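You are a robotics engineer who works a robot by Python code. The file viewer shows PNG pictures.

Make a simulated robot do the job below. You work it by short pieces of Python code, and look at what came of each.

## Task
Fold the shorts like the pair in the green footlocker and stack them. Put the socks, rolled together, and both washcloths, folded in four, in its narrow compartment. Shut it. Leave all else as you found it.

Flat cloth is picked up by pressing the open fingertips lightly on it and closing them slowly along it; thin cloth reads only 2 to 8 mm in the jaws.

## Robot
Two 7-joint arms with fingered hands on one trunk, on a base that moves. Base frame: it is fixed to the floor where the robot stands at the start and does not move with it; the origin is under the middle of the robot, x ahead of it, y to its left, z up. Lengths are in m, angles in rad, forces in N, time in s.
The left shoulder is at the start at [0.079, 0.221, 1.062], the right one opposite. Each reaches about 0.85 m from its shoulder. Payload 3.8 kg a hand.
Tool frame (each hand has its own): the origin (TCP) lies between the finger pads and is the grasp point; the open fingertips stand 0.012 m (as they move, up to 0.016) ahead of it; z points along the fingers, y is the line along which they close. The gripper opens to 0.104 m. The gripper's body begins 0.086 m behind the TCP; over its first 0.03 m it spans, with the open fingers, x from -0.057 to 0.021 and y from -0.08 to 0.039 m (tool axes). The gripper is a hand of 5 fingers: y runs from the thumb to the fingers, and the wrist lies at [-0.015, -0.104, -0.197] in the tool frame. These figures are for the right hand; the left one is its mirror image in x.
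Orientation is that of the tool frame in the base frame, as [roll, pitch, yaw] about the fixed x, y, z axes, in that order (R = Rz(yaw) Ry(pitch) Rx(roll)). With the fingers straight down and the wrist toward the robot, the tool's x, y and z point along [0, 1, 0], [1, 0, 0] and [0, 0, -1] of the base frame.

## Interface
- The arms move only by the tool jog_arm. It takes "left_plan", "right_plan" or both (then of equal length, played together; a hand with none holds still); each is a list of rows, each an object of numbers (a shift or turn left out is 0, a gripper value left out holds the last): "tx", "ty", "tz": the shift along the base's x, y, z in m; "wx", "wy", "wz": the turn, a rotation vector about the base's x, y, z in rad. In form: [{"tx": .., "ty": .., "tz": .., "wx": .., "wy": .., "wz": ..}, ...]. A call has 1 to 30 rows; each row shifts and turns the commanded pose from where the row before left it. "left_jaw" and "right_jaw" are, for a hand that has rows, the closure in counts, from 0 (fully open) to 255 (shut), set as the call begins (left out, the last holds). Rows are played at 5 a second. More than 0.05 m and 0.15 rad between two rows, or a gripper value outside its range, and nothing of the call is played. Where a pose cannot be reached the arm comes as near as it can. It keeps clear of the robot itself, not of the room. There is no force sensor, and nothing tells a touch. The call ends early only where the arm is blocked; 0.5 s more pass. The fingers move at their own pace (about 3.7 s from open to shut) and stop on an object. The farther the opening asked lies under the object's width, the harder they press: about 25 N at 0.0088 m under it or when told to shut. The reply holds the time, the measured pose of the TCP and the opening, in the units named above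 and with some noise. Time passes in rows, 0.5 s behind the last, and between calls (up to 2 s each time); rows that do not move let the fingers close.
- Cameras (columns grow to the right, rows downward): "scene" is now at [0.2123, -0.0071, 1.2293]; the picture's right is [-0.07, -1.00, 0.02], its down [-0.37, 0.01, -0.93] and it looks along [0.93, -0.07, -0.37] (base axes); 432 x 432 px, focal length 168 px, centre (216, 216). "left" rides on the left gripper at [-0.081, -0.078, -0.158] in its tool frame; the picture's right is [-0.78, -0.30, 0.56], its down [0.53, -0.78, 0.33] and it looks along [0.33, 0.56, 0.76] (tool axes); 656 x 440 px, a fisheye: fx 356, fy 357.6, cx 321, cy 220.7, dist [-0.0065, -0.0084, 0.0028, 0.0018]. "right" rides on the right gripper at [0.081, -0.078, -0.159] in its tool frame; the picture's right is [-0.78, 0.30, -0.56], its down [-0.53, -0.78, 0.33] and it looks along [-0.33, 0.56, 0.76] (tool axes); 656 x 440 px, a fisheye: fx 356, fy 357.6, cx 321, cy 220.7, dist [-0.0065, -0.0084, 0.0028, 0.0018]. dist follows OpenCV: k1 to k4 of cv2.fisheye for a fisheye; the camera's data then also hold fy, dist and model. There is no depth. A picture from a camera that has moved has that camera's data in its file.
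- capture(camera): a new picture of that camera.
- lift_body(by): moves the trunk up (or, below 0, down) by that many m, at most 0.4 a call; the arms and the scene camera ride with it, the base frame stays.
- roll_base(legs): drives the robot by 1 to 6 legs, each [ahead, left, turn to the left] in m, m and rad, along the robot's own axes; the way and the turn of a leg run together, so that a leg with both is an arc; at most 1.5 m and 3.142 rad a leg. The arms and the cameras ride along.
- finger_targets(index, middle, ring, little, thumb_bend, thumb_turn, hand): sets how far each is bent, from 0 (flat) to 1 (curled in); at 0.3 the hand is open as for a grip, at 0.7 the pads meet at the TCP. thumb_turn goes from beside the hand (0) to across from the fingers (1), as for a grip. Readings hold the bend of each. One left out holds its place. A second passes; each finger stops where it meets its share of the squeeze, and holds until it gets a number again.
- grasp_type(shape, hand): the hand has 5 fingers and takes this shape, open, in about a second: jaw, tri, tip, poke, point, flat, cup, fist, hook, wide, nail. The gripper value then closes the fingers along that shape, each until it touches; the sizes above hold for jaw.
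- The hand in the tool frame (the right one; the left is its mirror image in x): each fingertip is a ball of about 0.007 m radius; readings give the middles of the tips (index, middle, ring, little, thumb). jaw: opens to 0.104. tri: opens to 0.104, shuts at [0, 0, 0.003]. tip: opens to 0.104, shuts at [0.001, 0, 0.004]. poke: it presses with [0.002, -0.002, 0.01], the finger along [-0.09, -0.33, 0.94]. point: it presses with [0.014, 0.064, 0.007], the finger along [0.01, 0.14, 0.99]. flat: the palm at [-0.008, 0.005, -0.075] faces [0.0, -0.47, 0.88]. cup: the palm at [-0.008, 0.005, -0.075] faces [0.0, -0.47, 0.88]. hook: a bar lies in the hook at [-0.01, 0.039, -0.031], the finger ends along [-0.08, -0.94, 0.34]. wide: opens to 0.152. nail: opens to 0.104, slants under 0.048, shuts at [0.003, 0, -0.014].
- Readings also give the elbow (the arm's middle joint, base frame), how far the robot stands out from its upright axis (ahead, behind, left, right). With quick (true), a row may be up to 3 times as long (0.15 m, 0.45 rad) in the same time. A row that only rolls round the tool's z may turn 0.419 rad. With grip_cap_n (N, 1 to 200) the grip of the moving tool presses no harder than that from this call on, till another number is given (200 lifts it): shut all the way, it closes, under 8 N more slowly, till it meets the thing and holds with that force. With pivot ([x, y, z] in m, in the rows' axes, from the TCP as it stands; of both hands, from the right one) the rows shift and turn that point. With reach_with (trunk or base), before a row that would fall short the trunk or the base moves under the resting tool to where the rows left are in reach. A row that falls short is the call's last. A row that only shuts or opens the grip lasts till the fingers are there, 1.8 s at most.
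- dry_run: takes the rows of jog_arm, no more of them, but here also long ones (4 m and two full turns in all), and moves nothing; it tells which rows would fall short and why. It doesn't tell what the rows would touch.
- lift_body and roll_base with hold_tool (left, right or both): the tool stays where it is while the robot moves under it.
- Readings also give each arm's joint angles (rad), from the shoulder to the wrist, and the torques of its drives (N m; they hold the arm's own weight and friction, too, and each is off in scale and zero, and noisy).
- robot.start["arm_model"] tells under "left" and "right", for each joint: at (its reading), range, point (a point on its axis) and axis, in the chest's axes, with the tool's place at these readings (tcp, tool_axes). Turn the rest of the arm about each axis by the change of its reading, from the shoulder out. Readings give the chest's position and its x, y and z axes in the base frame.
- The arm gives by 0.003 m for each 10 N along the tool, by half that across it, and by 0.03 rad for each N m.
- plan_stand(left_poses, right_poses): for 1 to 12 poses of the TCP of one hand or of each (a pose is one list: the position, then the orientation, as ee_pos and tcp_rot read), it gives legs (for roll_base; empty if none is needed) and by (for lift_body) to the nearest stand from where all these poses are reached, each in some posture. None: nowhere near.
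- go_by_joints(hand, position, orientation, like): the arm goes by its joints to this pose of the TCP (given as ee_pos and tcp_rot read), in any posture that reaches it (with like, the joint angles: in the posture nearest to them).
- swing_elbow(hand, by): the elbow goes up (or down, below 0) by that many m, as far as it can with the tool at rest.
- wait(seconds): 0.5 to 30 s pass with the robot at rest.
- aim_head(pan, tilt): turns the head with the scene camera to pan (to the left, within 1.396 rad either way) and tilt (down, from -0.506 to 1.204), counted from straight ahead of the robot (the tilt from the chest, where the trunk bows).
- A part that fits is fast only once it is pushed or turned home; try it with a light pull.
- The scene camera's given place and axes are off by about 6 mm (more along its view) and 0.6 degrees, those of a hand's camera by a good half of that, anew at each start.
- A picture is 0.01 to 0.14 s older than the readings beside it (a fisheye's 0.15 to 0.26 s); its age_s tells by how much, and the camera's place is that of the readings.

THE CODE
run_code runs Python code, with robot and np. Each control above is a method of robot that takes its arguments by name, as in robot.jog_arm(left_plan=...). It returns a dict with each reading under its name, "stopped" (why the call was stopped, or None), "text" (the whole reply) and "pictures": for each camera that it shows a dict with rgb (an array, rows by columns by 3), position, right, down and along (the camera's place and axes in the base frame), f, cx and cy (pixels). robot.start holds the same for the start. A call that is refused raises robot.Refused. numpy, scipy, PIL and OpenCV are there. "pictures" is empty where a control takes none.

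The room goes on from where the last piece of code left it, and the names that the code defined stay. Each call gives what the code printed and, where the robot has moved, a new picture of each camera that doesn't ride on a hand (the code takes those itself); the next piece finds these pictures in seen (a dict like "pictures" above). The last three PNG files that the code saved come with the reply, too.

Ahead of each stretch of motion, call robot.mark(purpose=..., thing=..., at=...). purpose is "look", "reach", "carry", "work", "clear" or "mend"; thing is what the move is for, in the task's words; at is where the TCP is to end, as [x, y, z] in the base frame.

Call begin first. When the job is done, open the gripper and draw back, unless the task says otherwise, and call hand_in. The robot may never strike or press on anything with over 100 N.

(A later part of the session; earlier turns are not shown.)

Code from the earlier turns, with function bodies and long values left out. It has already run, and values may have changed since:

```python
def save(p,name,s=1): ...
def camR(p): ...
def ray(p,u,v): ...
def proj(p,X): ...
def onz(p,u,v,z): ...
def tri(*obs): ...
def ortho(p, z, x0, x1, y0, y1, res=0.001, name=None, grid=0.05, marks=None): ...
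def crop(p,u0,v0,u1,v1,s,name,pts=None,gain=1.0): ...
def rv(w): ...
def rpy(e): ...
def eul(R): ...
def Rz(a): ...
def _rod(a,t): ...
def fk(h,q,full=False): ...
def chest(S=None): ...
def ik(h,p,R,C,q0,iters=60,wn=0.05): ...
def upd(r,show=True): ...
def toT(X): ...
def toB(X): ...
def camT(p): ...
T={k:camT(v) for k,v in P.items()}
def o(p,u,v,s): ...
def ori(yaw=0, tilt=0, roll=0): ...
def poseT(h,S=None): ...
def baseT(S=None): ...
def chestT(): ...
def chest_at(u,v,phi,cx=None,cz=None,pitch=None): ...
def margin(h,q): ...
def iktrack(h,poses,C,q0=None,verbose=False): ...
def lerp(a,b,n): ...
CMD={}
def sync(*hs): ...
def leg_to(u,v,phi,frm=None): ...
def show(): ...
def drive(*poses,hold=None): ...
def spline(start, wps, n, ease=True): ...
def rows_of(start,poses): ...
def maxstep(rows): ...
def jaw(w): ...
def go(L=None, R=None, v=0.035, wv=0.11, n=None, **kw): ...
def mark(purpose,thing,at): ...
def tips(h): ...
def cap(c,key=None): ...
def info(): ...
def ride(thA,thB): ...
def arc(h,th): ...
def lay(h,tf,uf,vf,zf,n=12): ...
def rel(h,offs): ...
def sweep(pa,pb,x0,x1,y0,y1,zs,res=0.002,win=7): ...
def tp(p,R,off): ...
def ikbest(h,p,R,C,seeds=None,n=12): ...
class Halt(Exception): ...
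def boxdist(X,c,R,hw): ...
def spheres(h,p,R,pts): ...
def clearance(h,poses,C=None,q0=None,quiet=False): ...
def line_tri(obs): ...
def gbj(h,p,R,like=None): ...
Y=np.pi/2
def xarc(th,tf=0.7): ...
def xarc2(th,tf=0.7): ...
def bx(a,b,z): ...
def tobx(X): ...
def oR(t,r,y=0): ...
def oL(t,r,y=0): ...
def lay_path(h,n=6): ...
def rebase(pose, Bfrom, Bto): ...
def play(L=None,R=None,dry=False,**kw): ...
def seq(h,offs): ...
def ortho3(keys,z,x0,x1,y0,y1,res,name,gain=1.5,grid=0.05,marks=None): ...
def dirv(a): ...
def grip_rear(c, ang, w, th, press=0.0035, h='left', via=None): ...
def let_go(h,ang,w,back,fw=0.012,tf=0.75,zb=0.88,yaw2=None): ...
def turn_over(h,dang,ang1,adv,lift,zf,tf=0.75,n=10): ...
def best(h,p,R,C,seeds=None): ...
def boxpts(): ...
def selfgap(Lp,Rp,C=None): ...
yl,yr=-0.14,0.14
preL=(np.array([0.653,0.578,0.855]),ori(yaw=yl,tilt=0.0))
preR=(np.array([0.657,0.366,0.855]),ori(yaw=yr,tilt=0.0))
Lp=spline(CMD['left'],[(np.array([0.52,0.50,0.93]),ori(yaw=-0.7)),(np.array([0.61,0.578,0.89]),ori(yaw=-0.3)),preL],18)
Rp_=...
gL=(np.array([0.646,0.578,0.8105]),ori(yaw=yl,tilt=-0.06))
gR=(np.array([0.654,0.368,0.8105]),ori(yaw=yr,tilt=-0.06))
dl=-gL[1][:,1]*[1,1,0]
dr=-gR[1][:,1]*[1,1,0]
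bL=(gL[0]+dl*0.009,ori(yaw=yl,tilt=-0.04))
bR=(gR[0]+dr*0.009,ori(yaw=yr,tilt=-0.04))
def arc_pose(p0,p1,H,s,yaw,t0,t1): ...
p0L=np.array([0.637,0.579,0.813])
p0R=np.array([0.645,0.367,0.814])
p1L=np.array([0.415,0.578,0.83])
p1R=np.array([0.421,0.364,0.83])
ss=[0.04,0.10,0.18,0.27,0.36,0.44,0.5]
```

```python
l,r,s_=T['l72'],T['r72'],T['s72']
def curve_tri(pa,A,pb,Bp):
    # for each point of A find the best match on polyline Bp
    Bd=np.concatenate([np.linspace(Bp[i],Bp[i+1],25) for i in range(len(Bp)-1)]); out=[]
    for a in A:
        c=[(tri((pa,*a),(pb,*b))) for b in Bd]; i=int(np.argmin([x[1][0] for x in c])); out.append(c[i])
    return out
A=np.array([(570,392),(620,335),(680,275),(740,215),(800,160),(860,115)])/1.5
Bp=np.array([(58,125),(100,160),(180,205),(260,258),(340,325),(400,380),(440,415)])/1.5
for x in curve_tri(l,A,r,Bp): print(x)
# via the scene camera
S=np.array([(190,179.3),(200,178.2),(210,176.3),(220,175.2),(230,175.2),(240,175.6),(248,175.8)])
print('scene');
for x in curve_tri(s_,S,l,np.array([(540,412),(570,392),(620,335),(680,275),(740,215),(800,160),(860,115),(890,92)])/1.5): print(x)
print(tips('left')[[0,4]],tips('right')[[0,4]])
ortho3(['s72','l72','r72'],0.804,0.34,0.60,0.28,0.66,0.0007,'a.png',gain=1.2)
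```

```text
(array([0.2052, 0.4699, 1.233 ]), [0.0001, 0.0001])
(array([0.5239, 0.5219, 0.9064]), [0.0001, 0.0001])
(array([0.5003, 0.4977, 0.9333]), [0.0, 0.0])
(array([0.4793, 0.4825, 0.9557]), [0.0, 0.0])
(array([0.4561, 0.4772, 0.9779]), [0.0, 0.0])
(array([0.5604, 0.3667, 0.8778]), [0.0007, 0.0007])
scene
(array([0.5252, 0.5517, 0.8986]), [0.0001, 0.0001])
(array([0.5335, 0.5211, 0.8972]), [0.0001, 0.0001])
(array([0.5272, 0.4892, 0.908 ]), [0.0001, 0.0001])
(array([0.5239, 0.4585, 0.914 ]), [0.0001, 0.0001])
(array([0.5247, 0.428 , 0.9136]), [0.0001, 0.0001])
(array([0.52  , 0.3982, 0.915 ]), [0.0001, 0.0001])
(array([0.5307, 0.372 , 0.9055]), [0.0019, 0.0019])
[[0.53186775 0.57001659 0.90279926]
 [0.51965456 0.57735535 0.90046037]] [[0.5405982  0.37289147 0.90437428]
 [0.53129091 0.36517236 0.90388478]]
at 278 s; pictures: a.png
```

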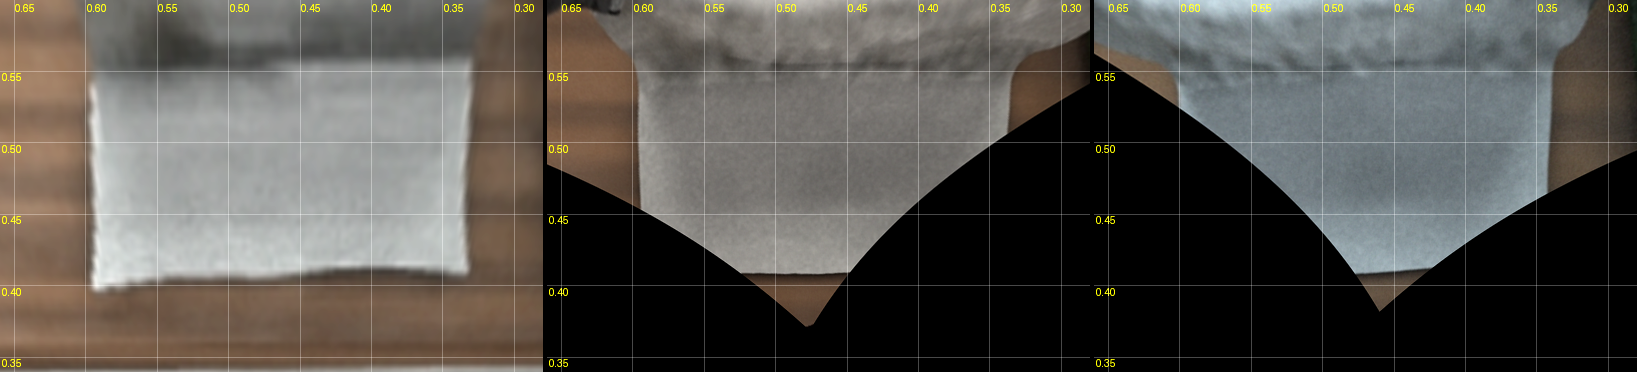

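```python
p1L=np.array([0.405,0.581,0.828]); p1R=np.array([0.416,0.360,0.828])
ss=[0.55,0.62,0.69,0.76,0.82,0.86]
play(L=[arc_pose(p0L,p1L,0.085,s,yl,-0.04,0.65) for s in ss],R=[arc_pose(p0R,p1R,0.085,s,yr,-0.04,0.65) for s in ss])
for c,k in [('scene','s73'),('left','l73'),('right','r73')]: cap(c,k)
save(T['l73'],'b.png',1.5); save(T['r73'],'c.png',1.5); crop(T['s73'],150,140,290,250,7,'a.png')
```

```text
t 280.4 stopped None base [-0.121  0.471  0.001] chest z 1.0735
  left [0.4161 0.5805 0.8607] z_ax [ 0.52 -0.07 -0.85] w 0.0 dcmd [ 0.     -0.0004 -0.0014] rot [-0.    -0.002  0.002] q [ 1.9   1.01 -1.98  2.36  0.08 -1.16  1.72]
  right [0.4276 0.3607 0.8622] z_ax [ 0.52  0.07 -0.85] w 0.0 dcmd [ 0.0007  0.0004 -0.    ] rot [-0.004  0.005  0.   ] q [ 1.37  1.03 -1.43  2.32  0.08 -1.16  1.42]
at 280 s; pictures: scene, b.png, c.png, a.png
```

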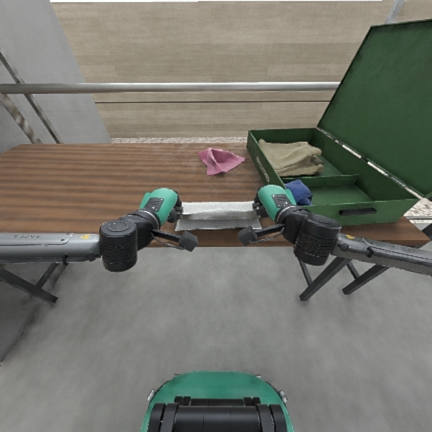

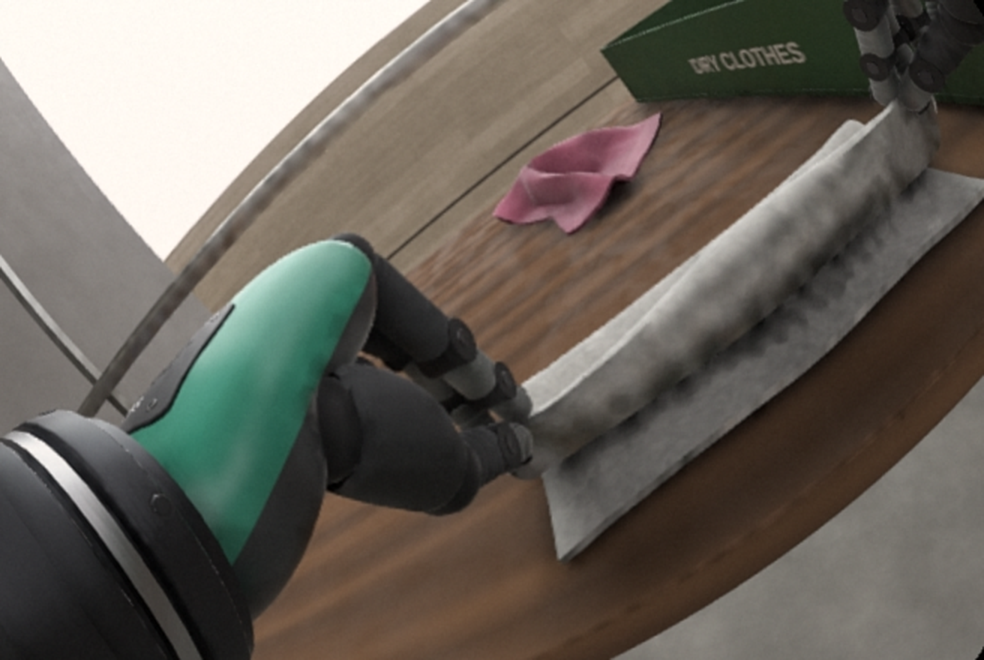

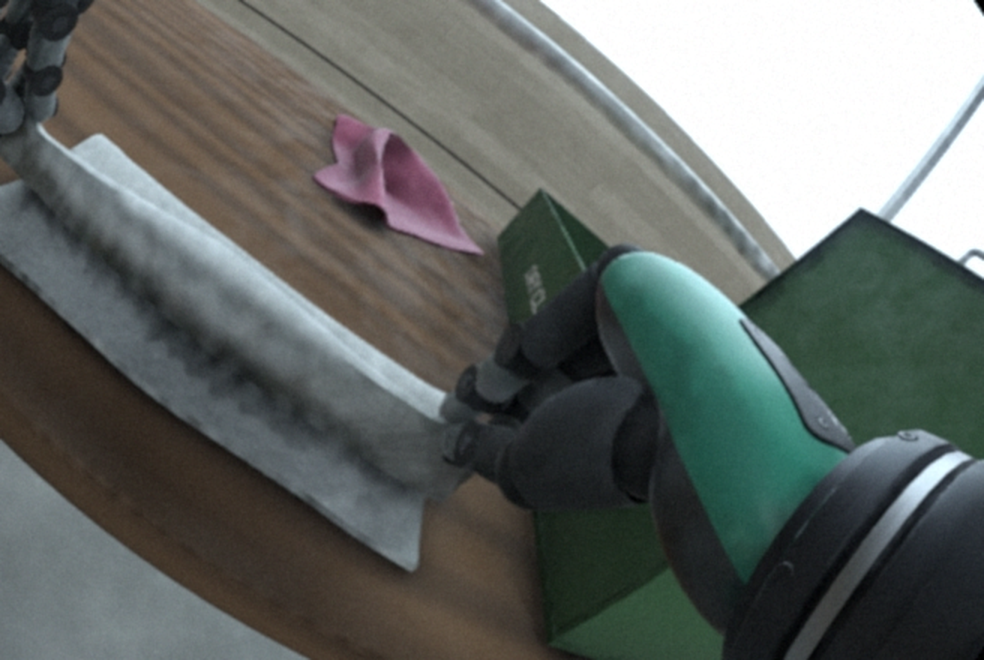

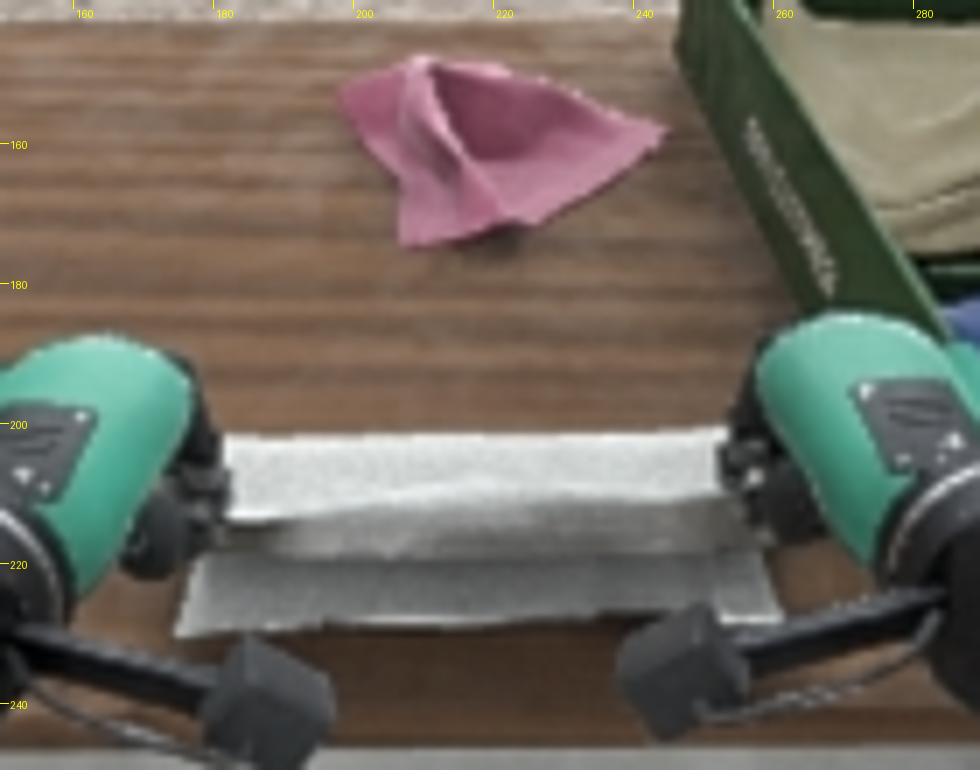

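```python
l,r,s_=T['l73'],T['r73'],T['s73']
print('fold L end',tri((r,101/1.5,134/1.5),(s_,181,201.7)), onz(r,101/1.5,134/1.5,0.812))
print('fold R end',tri((l,852/1.5,121/1.5),(s_,254,200.5)), onz(l,852/1.5,121/1.5,0.812))
print('NL',tri((l,562/1.5,561/1.5),(s_,174.3,230.2)),onz(l,562/1.5,561/1.5,0.803))
print('NR',tri((r,416/1.5,572/1.5),(s_,261,228)),onz(r,416/1.5,572/1.5,0.803))
print([onz(s_,220,v,0.812).round(3) for v in (201,208,210,219,228.5)])
crop(l,320,60,656,400,3,'b.png',gain=1.4); crop(r,0,60,336,400,3,'c.png',gain=1.4)
```

```text
fold L end (array([0.4952, 0.5877, 0.829 ]), [0.0047, 0.0047]) [0.51549556 0.60719041 0.812     ]
fold R end (array([0.5035, 0.3421, 0.8274]), [0.0047, 0.0047]) [0.52337432 0.32291388 0.812     ]
NL (array([0.4266, 0.6073, 0.7712]), [0.0011, 0.0011]) [0.39674076 0.59349714 0.803     ]
NR (array([0.4361, 0.3232, 0.7724]), [0.0004, 0.0004]) [0.40898651 0.33918545 0.803     ]
[array([0.526, 0.457, 0.812]), array([0.49 , 0.457, 0.812]), array([0.48 , 0.458, 0.812]), array([0.439, 0.458, 0.812]), array([0.4  , 0.459, 0.812])]
at 280 s; pictures: b.png, c.png
```

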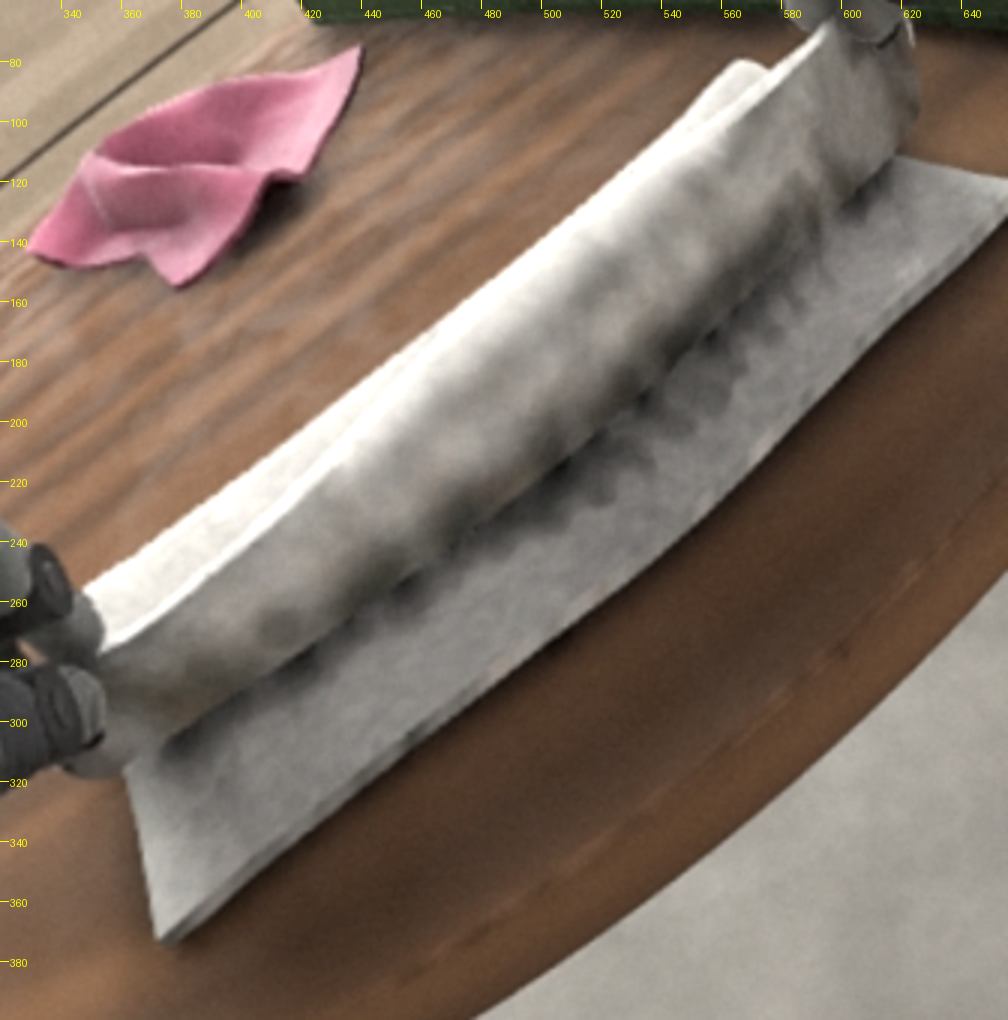

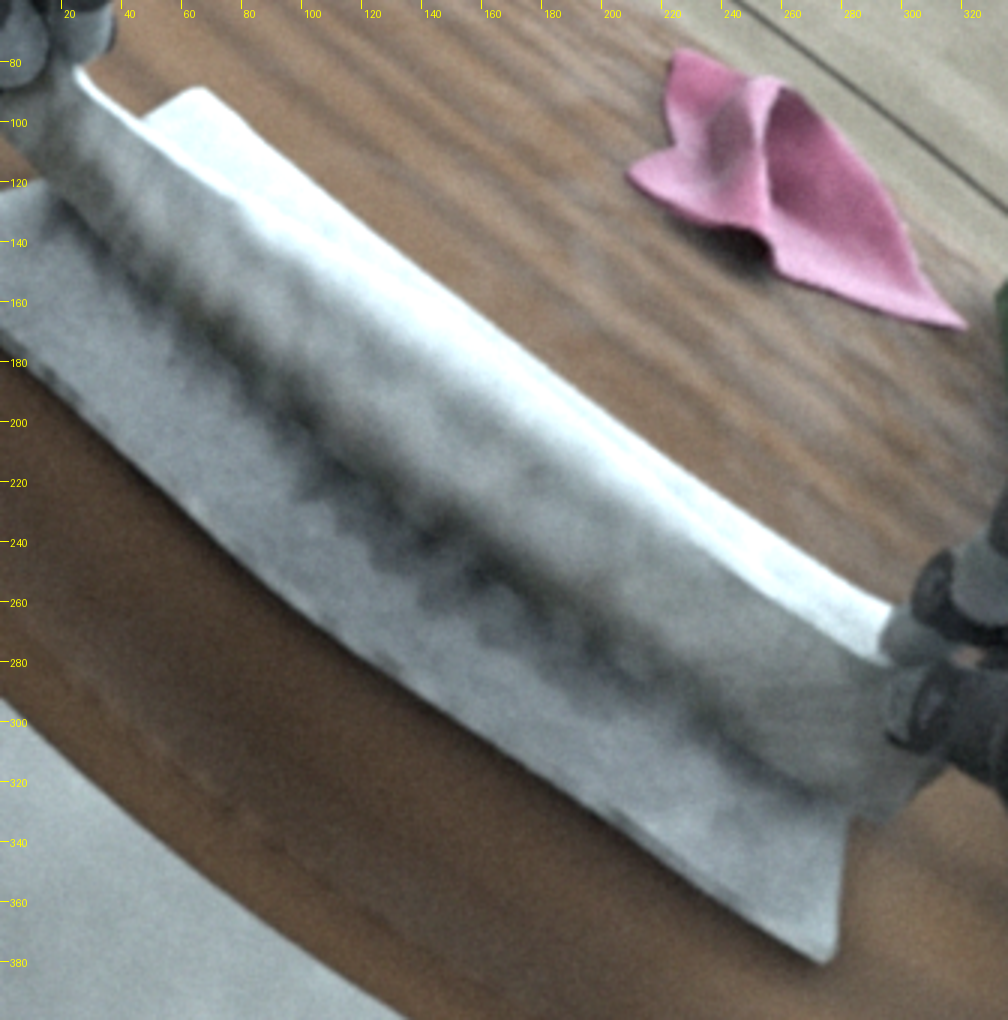

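```python
mark('mend','white washcloth',[0.411,0.58,0.826])
ueL,ueR=0.405,0.416
def sl(ue,v,h,yaw,t): return (np.array([ue+max(h-0.008,0.004),v,0.812+h]),ori(yaw=yaw,tilt=t))
topL=(np.array([0.522,0.581,0.917]),ori(yaw=yl,tilt=0.45)); topR=(np.array([0.532,0.361,0.917]),ori(yaw=yr,tilt=0.45))
midL=(np.array([0.47,0.581,0.897]),ori(yaw=yl,tilt=0.5)); midR=(np.array([0.48,0.361,0.897]),ori(yaw=yr,tilt=0.5))
Lp=spline(CMD['left'],[midL,topL],6); Rp_=spline(CMD['right'],[midR,topR],6)
hs=[(0.10,0.5),(0.088,0.56),(0.073,0.62),(0.058,0.68),(0.044,0.73),(0.032,0.77)]
play(L=Lp+[sl(ueL,0.581,h,yl,t) for h,t in hs],R=Rp_+[sl(ueR,0.361,h,yr,t) for h,t in hs])
for c,k in [('scene','s74'),('left','l74'),('right','r74')]: cap(c,k)
save(T['l74'],'b.png',1.5); save(T['r74'],'c.png',1.5); crop(T['s74'],150,140,290,250,7,'a.png')
```

```text
t 283.4 stopped None base [-0.121  0.471  0.001] chest z 1.0724
  left [0.4287 0.5801 0.8425] z_ax [ 0.69 -0.1  -0.72] w 0.0 dcmd [-0.0003 -0.0009 -0.0015] rot [0.    0.001 0.   ] q [ 1.75  0.97 -2.04  2.29 -0.35 -1.23  1.9 ]
  right [0.4403 0.3616 0.8448] z_ax [ 0.69  0.1  -0.72] w 0.0 dcmd [0.0003 0.0006 0.0008] rot [0.004 0.001 0.   ] q [ 1.23  1.02 -1.48  2.26 -0.38 -1.11  1.63]
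at 283 s; pictures: scene, b.png, c.png, a.png
```

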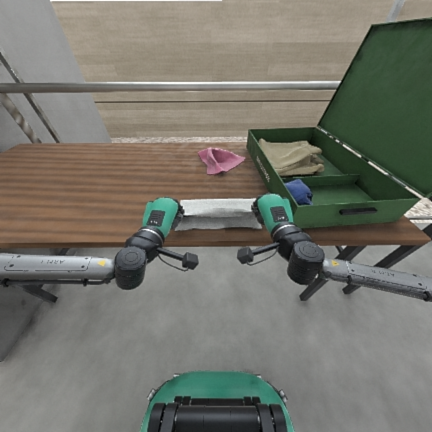

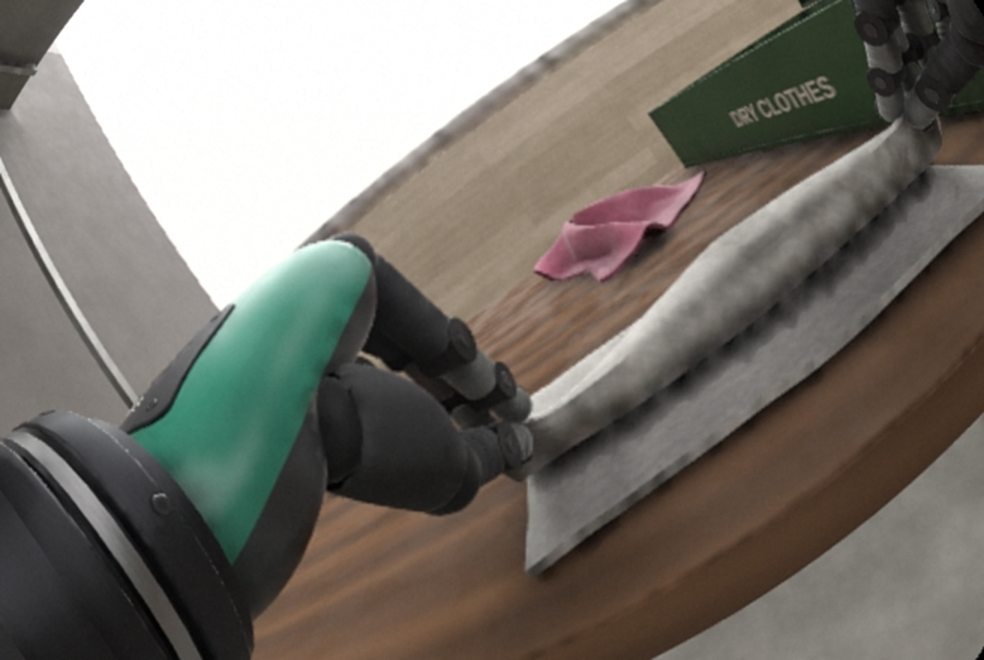

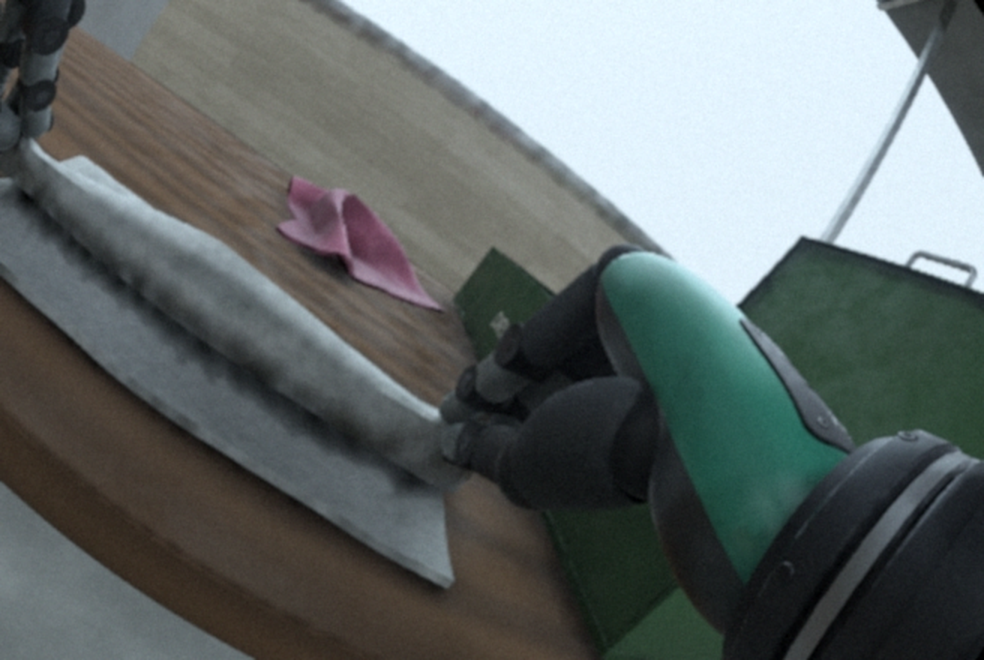

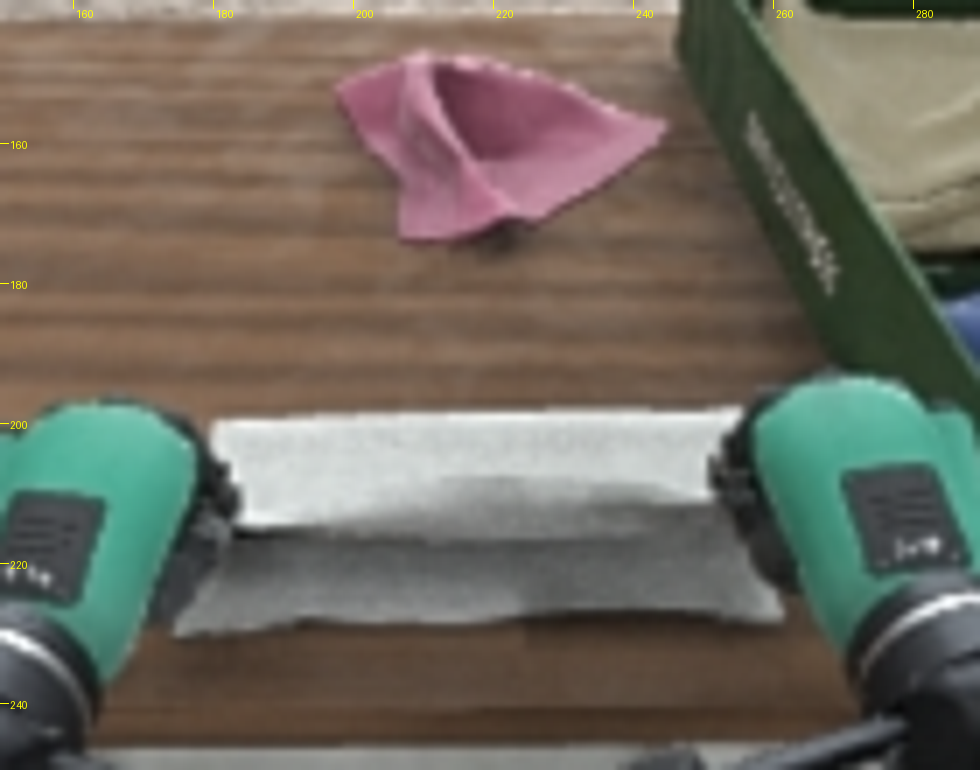

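```python
mark('work','white washcloth',[0.405,0.58,0.825])
eL=[(np.array([0.417,0.582,0.833]),ori(yaw=yl,tilt=0.8)),(np.array([0.408,0.582,0.827]),ori(yaw=yl,tilt=0.82)),(np.array([0.403,0.582,0.825]),ori(yaw=yl,tilt=0.82))]
eR=[(np.array([0.428,0.360,0.833]),ori(yaw=yr,tilt=0.8)),(np.array([0.419,0.360,0.827]),ori(yaw=yr,tilt=0.82)),(np.array([0.414,0.360,0.825]),ori(yaw=yr,tilt=0.82))]
play(L=eL,R=eR); info()
for c,k in [('scene','s75'),('left','l75'),('right','r75')]: cap(c,k)
save(T['l75'],'b.png',1.5); save(T['r75'],'c.png',1.5); crop(T['s75'],150,140,290,250,7,'a.png')
```

```text
t 284.5 stopped None base [-0.121  0.471  0.001] chest z 1.0724
  left [0.403  0.5812 0.8239] z_ax [ 0.72 -0.1  -0.68] w 0.0 dcmd [-0.     -0.0008 -0.0011] rot [0.001 0.001 0.   ] q [ 1.66  0.98 -2.08  2.32 -0.52 -1.31  1.94]
  right [0.415  0.3603 0.8254] z_ax [ 0.72  0.1  -0.68] w 0.0 dcmd [0.001  0.0003 0.0004] rot [-0.001 -0.001  0.   ] q [ 1.13  1.04 -1.52  2.29 -0.58 -1.15  1.7 ]
  left tq [9.09, 1.34, 4.23, 2.43, -1.16, -0.76, -0.02] bend [0.66, 0.7, 0.72, 0.72, 0.7, 1.0] tipz [0.8173 0.8166 0.8169 0.8266 0.8087]
  right tq [14.67, 1.26, 7.92, 1.06, -0.68, -0.41, 0.0] bend [0.65, 0.71, 0.72, 0.72, 0.7, 1.0] tipz [0.8187 0.8172 0.8187 0.828  0.8138]
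at 284 s; pictures: scene, b.png, c.png, a.png
```

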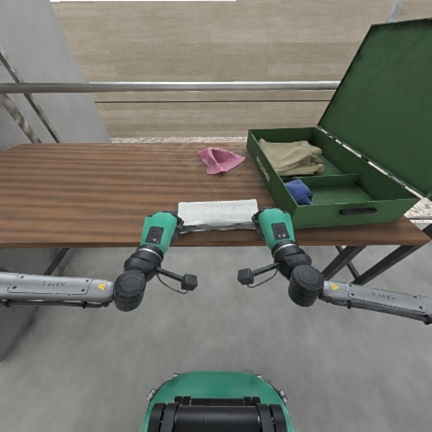

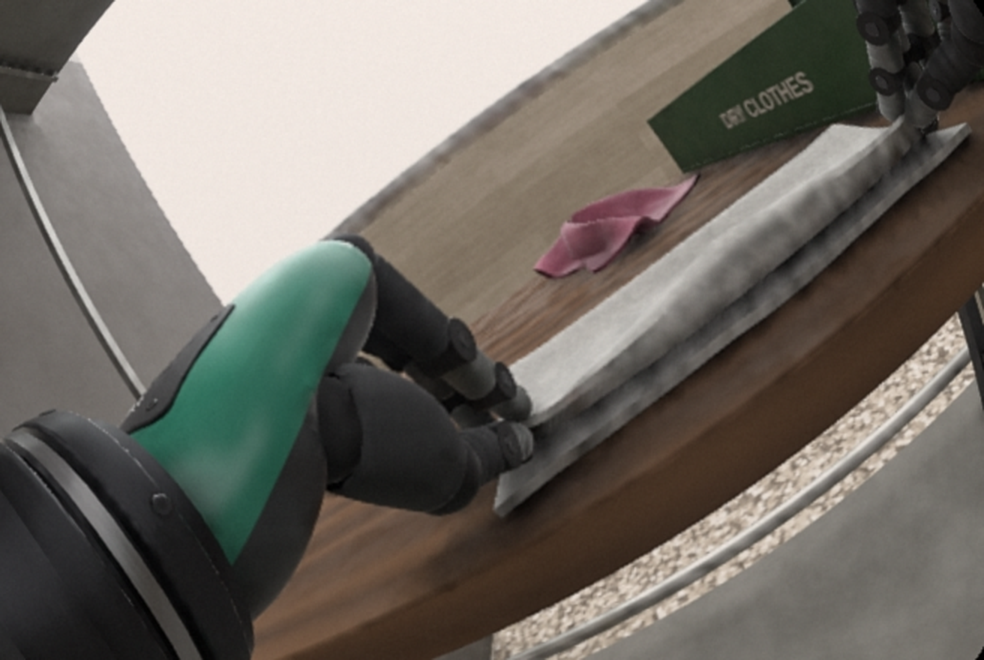

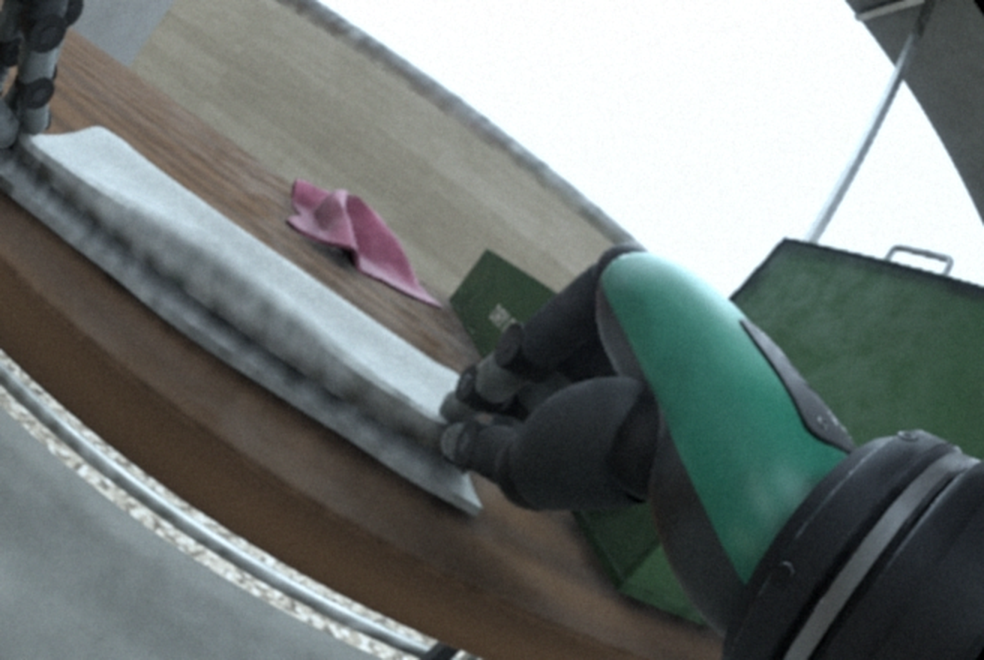

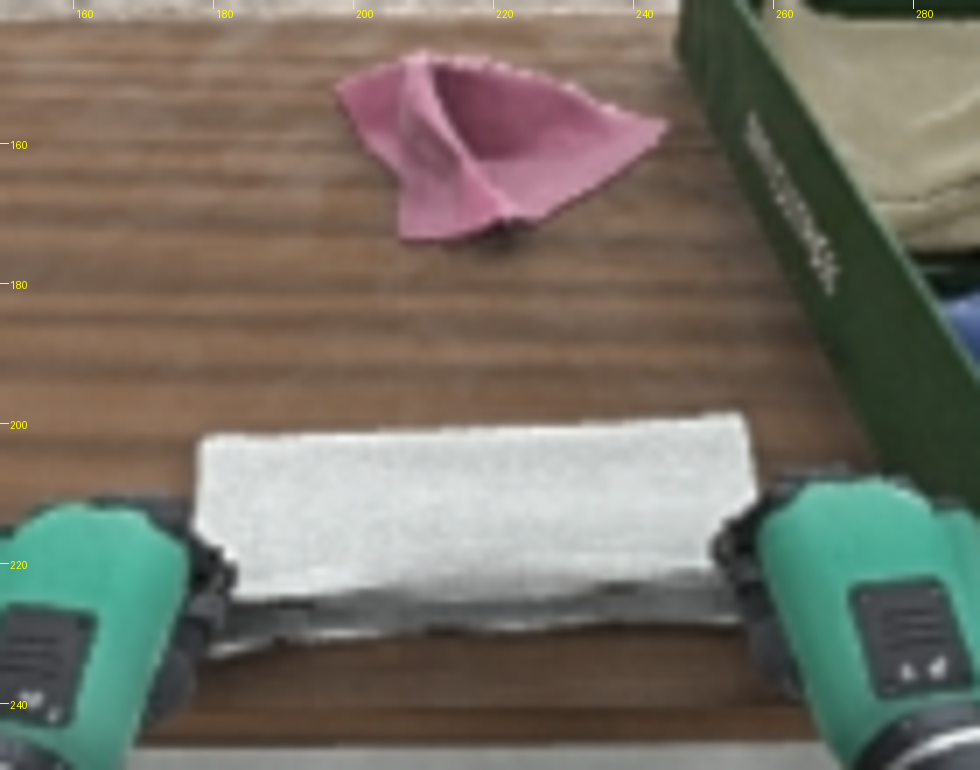

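```python
mark('clear','white washcloth',[0.37,0.58,0.87])
def rel_rows(h,yaw,t0,offs):
    p0=CMD[h][0]; f=ori(yaw=yaw)[:,1]
    return [(p0+f*a+[0,0,z],ori(yaw=yaw,tilt=t0*k)) for a,z,k in offs]
offs=[(0,0.002,1),(0,0.004,1),(-0.001,0.006,1),(-0.003,0.007,1),(-0.012,0.008,0.97),(-0.024,0.014,0.9),(-0.032,0.03,0.78)]
play(L=rel_rows('left',yl,0.82,offs),R=rel_rows('right',yr,0.82,offs),lw=0.022,rw=0.022)
for c,k in [('scene','s76'),('left','l76'),('right','r76')]: cap(c,k)
save(T['l76'],'b.png',1.5); save(T['r76'],'c.png',1.5); ortho3(['s76','l76','r76'],0.81,0.34,0.58,0.28,0.66,0.0007,'a.png',gain=1.1)
```

```text
t 286.7 stopped None base [-0.121  0.471  0.001] chest z 1.0734
  left [0.3718 0.5858 0.8537] z_ax [ 0.59 -0.08 -0.8 ] w 0.021 dcmd [ 0.0005 -0.0006 -0.0013] rot [-0.001  0.003 -0.001] q [ 1.79  1.09 -2.02  2.5  -0.17 -1.27  1.77]
  right [0.3833 0.3554 0.8554] z_ax [ 0.59  0.08 -0.8 ] w 0.0231 dcmd [ 0.001  -0.0002  0.0004] rot [-0.     0.001  0.   ] q [ 1.22  1.12 -1.43  2.47 -0.18 -1.21  1.51]
at 287 s; pictures: scene, b.png, c.png, a.png
```

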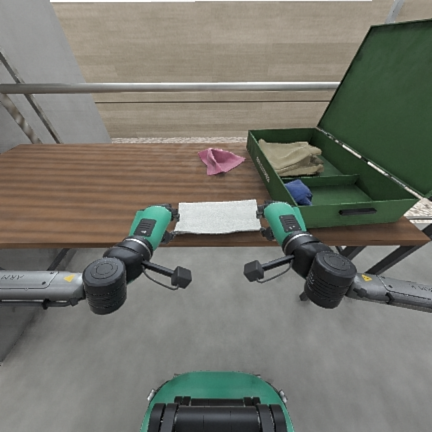

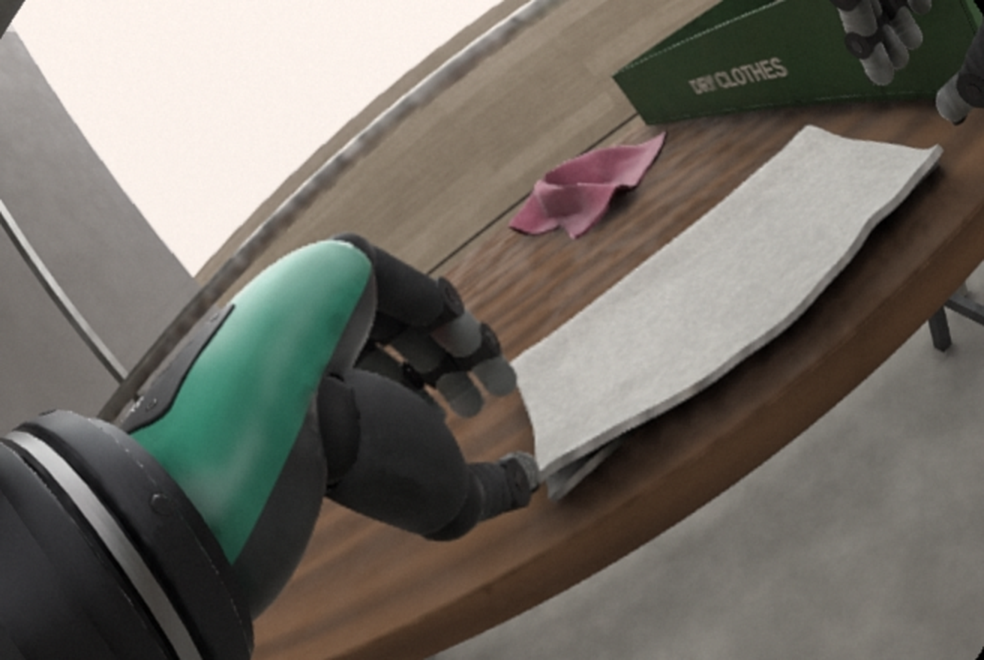

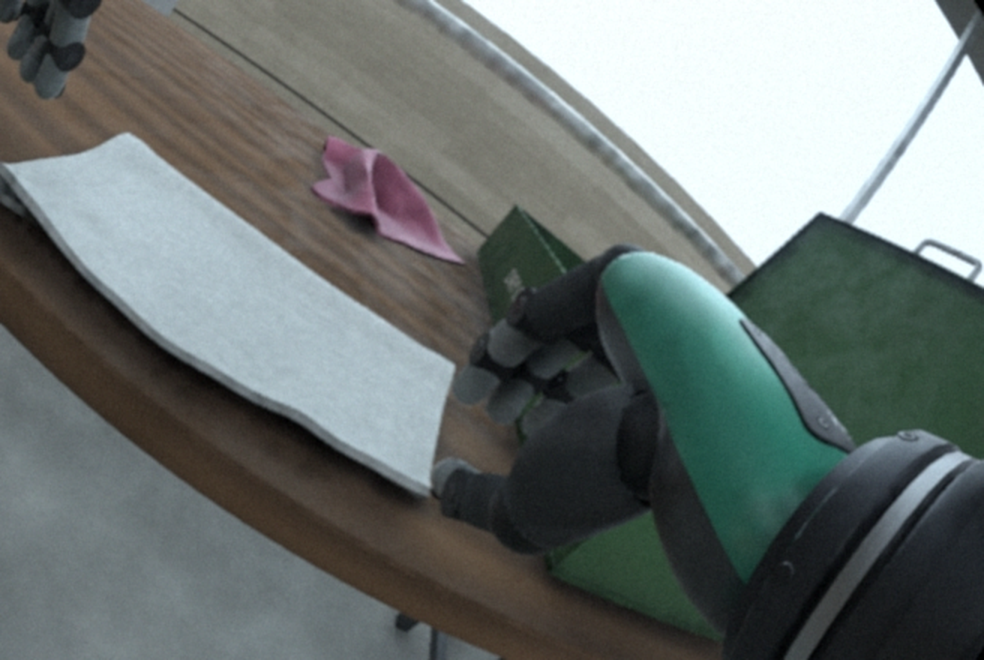

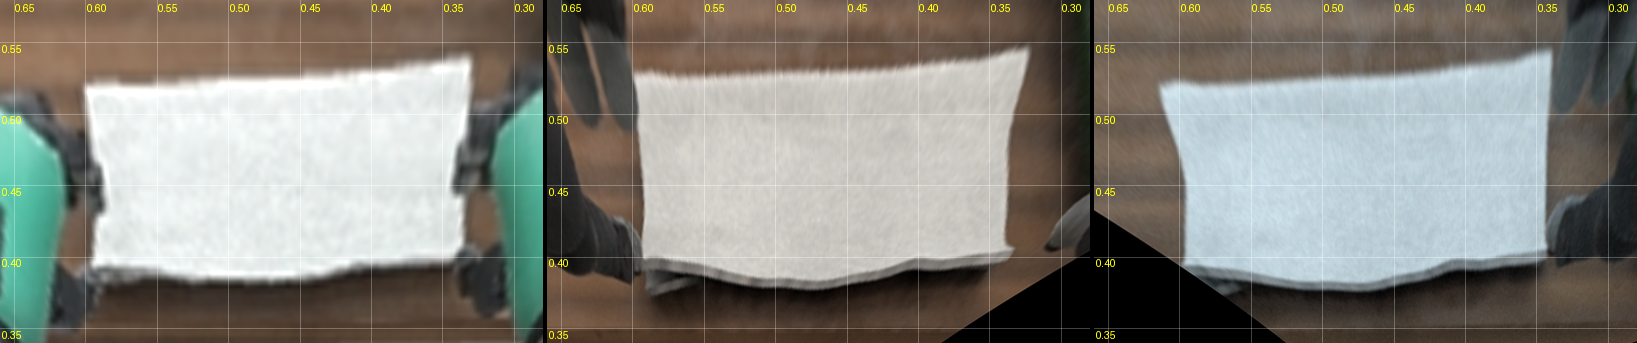

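```python
pre=(np.array([0.459,0.360,0.855]),ori(yaw=-Y,tilt=-0.1))
mark('reach','white washcloth',[0.459,0.36,0.814])
Lp=spline(CMD['left'],[(np.array([0.41,0.55,0.885]),ori(yaw=-0.55,tilt=0.42)),(np.array([0.455,0.43,0.885]),ori(yaw=-1.25,tilt=0.08)),pre],16)
Rp_=spline(CMD['right'],[(np.array([0.365,0.33,0.92]),ori(yaw=0.3,tilt=0.58)),(np.array([0.33,0.16,0.95]),ori(yaw=0.85,tilt=0.4))],11); Rp_+=[Rp_[-1]]*5
print(selfgap(Lp,Rp_)); play(L=Lp,R=Rp_,lw=0.038)
for c,k in [('scene','s77'),('left','l77'),('right','r77')]: cap(c,k)
save(T['l77'],'b.png',1.5); save(T['r77'],'c.png',1.5); ortho3(['s77','l77','r77'],0.81,0.34,0.58,0.28,0.66,0.0007,'a.png',gain=1.1)
```

```text
(0.061, 0, 'cam', 'cam')
Traceback (most recent call last):
  File "code129", line 5, in <module>
    print(selfgap(Lp,Rp_)); play(L=Lp,R=Rp_,lw=0.038)
                            ~~~~^^^^^^^^^^^^^^^^^^^^^
  File "code57", line 9, in play
    if not t.startswith('every row is in reach'): raise Halt(t[:700])
                                                  ^^^^^^^^^^^^^^^^^^^
Halt: right hand would fall short: row 2, 3, 4, 5, 6, 7, 8, 9, 10, 11 (row 2: joint 4 at its end (1 is at the shoulder); short by 0.012 m and 0.017 rad; another posture of the arm reaches the last pose; with reach_with the robot looks for a place from which the rows are in reach)
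left fingertips at the last pose, as now bent (base frame): [[0.387, 0.416, 0.848], [0.403, 0.419, 0.848], [0.42, 0.42, 0.852], [0.436, 0.421, 0.864], [0.386, 0.454, 0.853]]
right fingertips at the last pose, as now bent (base frame): [[0.302, 0.234, 0.954], [0.317, 0.226, 0.954], [0.329, 0.215, 0.957], [0.341, 0.206, 0.969], [0.289, 0.201, 0.94]]
at 287 s; pictures: scene
```

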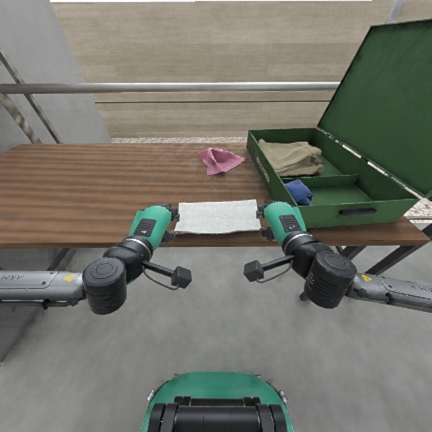

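```python
Rp_=spline(CMD['right'],[(np.array([0.405,0.345,0.905]),ori(yaw=0.3,tilt=0.5)),(np.array([0.41,0.27,0.945]),ori(yaw=0.65,tilt=0.35)),(np.array([0.39,0.15,0.955]),ori(yaw=0.9,tilt=0.25))],11); Rp_+=[Rp_[-1]]*5
print(selfgap(Lp,Rp_)); play(L=Lp,R=Rp_,lw=0.038)
for c,k in [('scene','s77'),('left','l77'),('right','r77')]: cap(c,k)
save(T['l77'],'b.png',1.5); save(T['r77'],'c.png',1.5); ortho3(['s77','l77','r77'],0.81,0.34,0.58,0.28,0.66,0.0007,'a.png',gain=1.1)
```

```text
(0.061, 0, 'cam', 'cam')
Traceback (most recent call last):
  File "code130", line 2, in <module>
    print(selfgap(Lp,Rp_)); play(L=Lp,R=Rp_,lw=0.038)
                            ~~~~^^^^^^^^^^^^^^^^^^^^^
  File "code57", line 10, in play
    return _play2(L=L,R=R,dry=dry,**kw)
  File "code43", line 34, in play
    r=_play(L=L,R=R,dry=dry,**kw)
  File "code12", line 53, in play
    r=robot.jog_arm(**a,**kw); upd(r,False)
Refused: row 8 steps farther than a row can; nothing moved
at 287 s; pictures: scene
```

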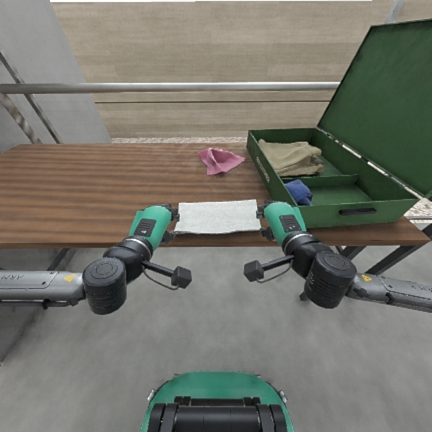

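```python
Lp=spline(CMD['left'],[(np.array([0.41,0.55,0.885]),ori(yaw=-0.55,tilt=0.42)),(np.array([0.455,0.43,0.885]),ori(yaw=-1.25,tilt=0.08)),pre],19)
Rp_=spline(CMD['right'],[(np.array([0.405,0.345,0.905]),ori(yaw=0.3,tilt=0.5)),(np.array([0.41,0.27,0.945]),ori(yaw=0.65,tilt=0.35)),(np.array([0.39,0.15,0.955]),ori(yaw=0.9,tilt=0.25))],13); Rp_+=[Rp_[-1]]*6
print(selfgap(Lp,Rp_),maxstep(rows_of(CMD['left'],Lp)),maxstep(rows_of(CMD['right'],Rp_))); play(L=Lp,R=Rp_,lw=0.038)
for c,k in [('scene','s77'),('left','l77'),('right','r77')]: cap(c,k)
save(T['l77'],'b.png',1.5); save(T['r77'],'c.png',1.5); ortho3(['s77','l77','r77'],0.81,0.34,0.58,0.28,0.66,0.0007,'a.png',gain=1.1)
```

```text
(0.059, 0, 'cam', 'cam') (np.float64(0.02305754645872726), np.float64(0.13088384404326606)) (np.float64(0.030037340086967), np.float64(0.1187742073091163))
t 291.0 stopped None base [-0.121  0.471  0.001] chest z 1.0724
  left [0.4598 0.359  0.8542] z_ax [ 0.    0.1  -0.99] w 0.0353 dcmd [ 0.0008 -0.001  -0.0008] rot [ 0.003 -0.    -0.002] q [ 1.93  0.06 -1.79  0.99  2.17 -1.05 -0.79]
  right [0.3909 0.1494 0.9558] z_ax [ 0.16  0.2  -0.97] w 0.0231 dcmd [ 0.0009 -0.0006  0.0008] rot [ 0.003 -0.002  0.   ] q [ 1.66  1.56 -1.25  1.84  2.17 -1.01 -0.73]
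at 291 s; pictures: scene, b.png, c.png, a.png
```

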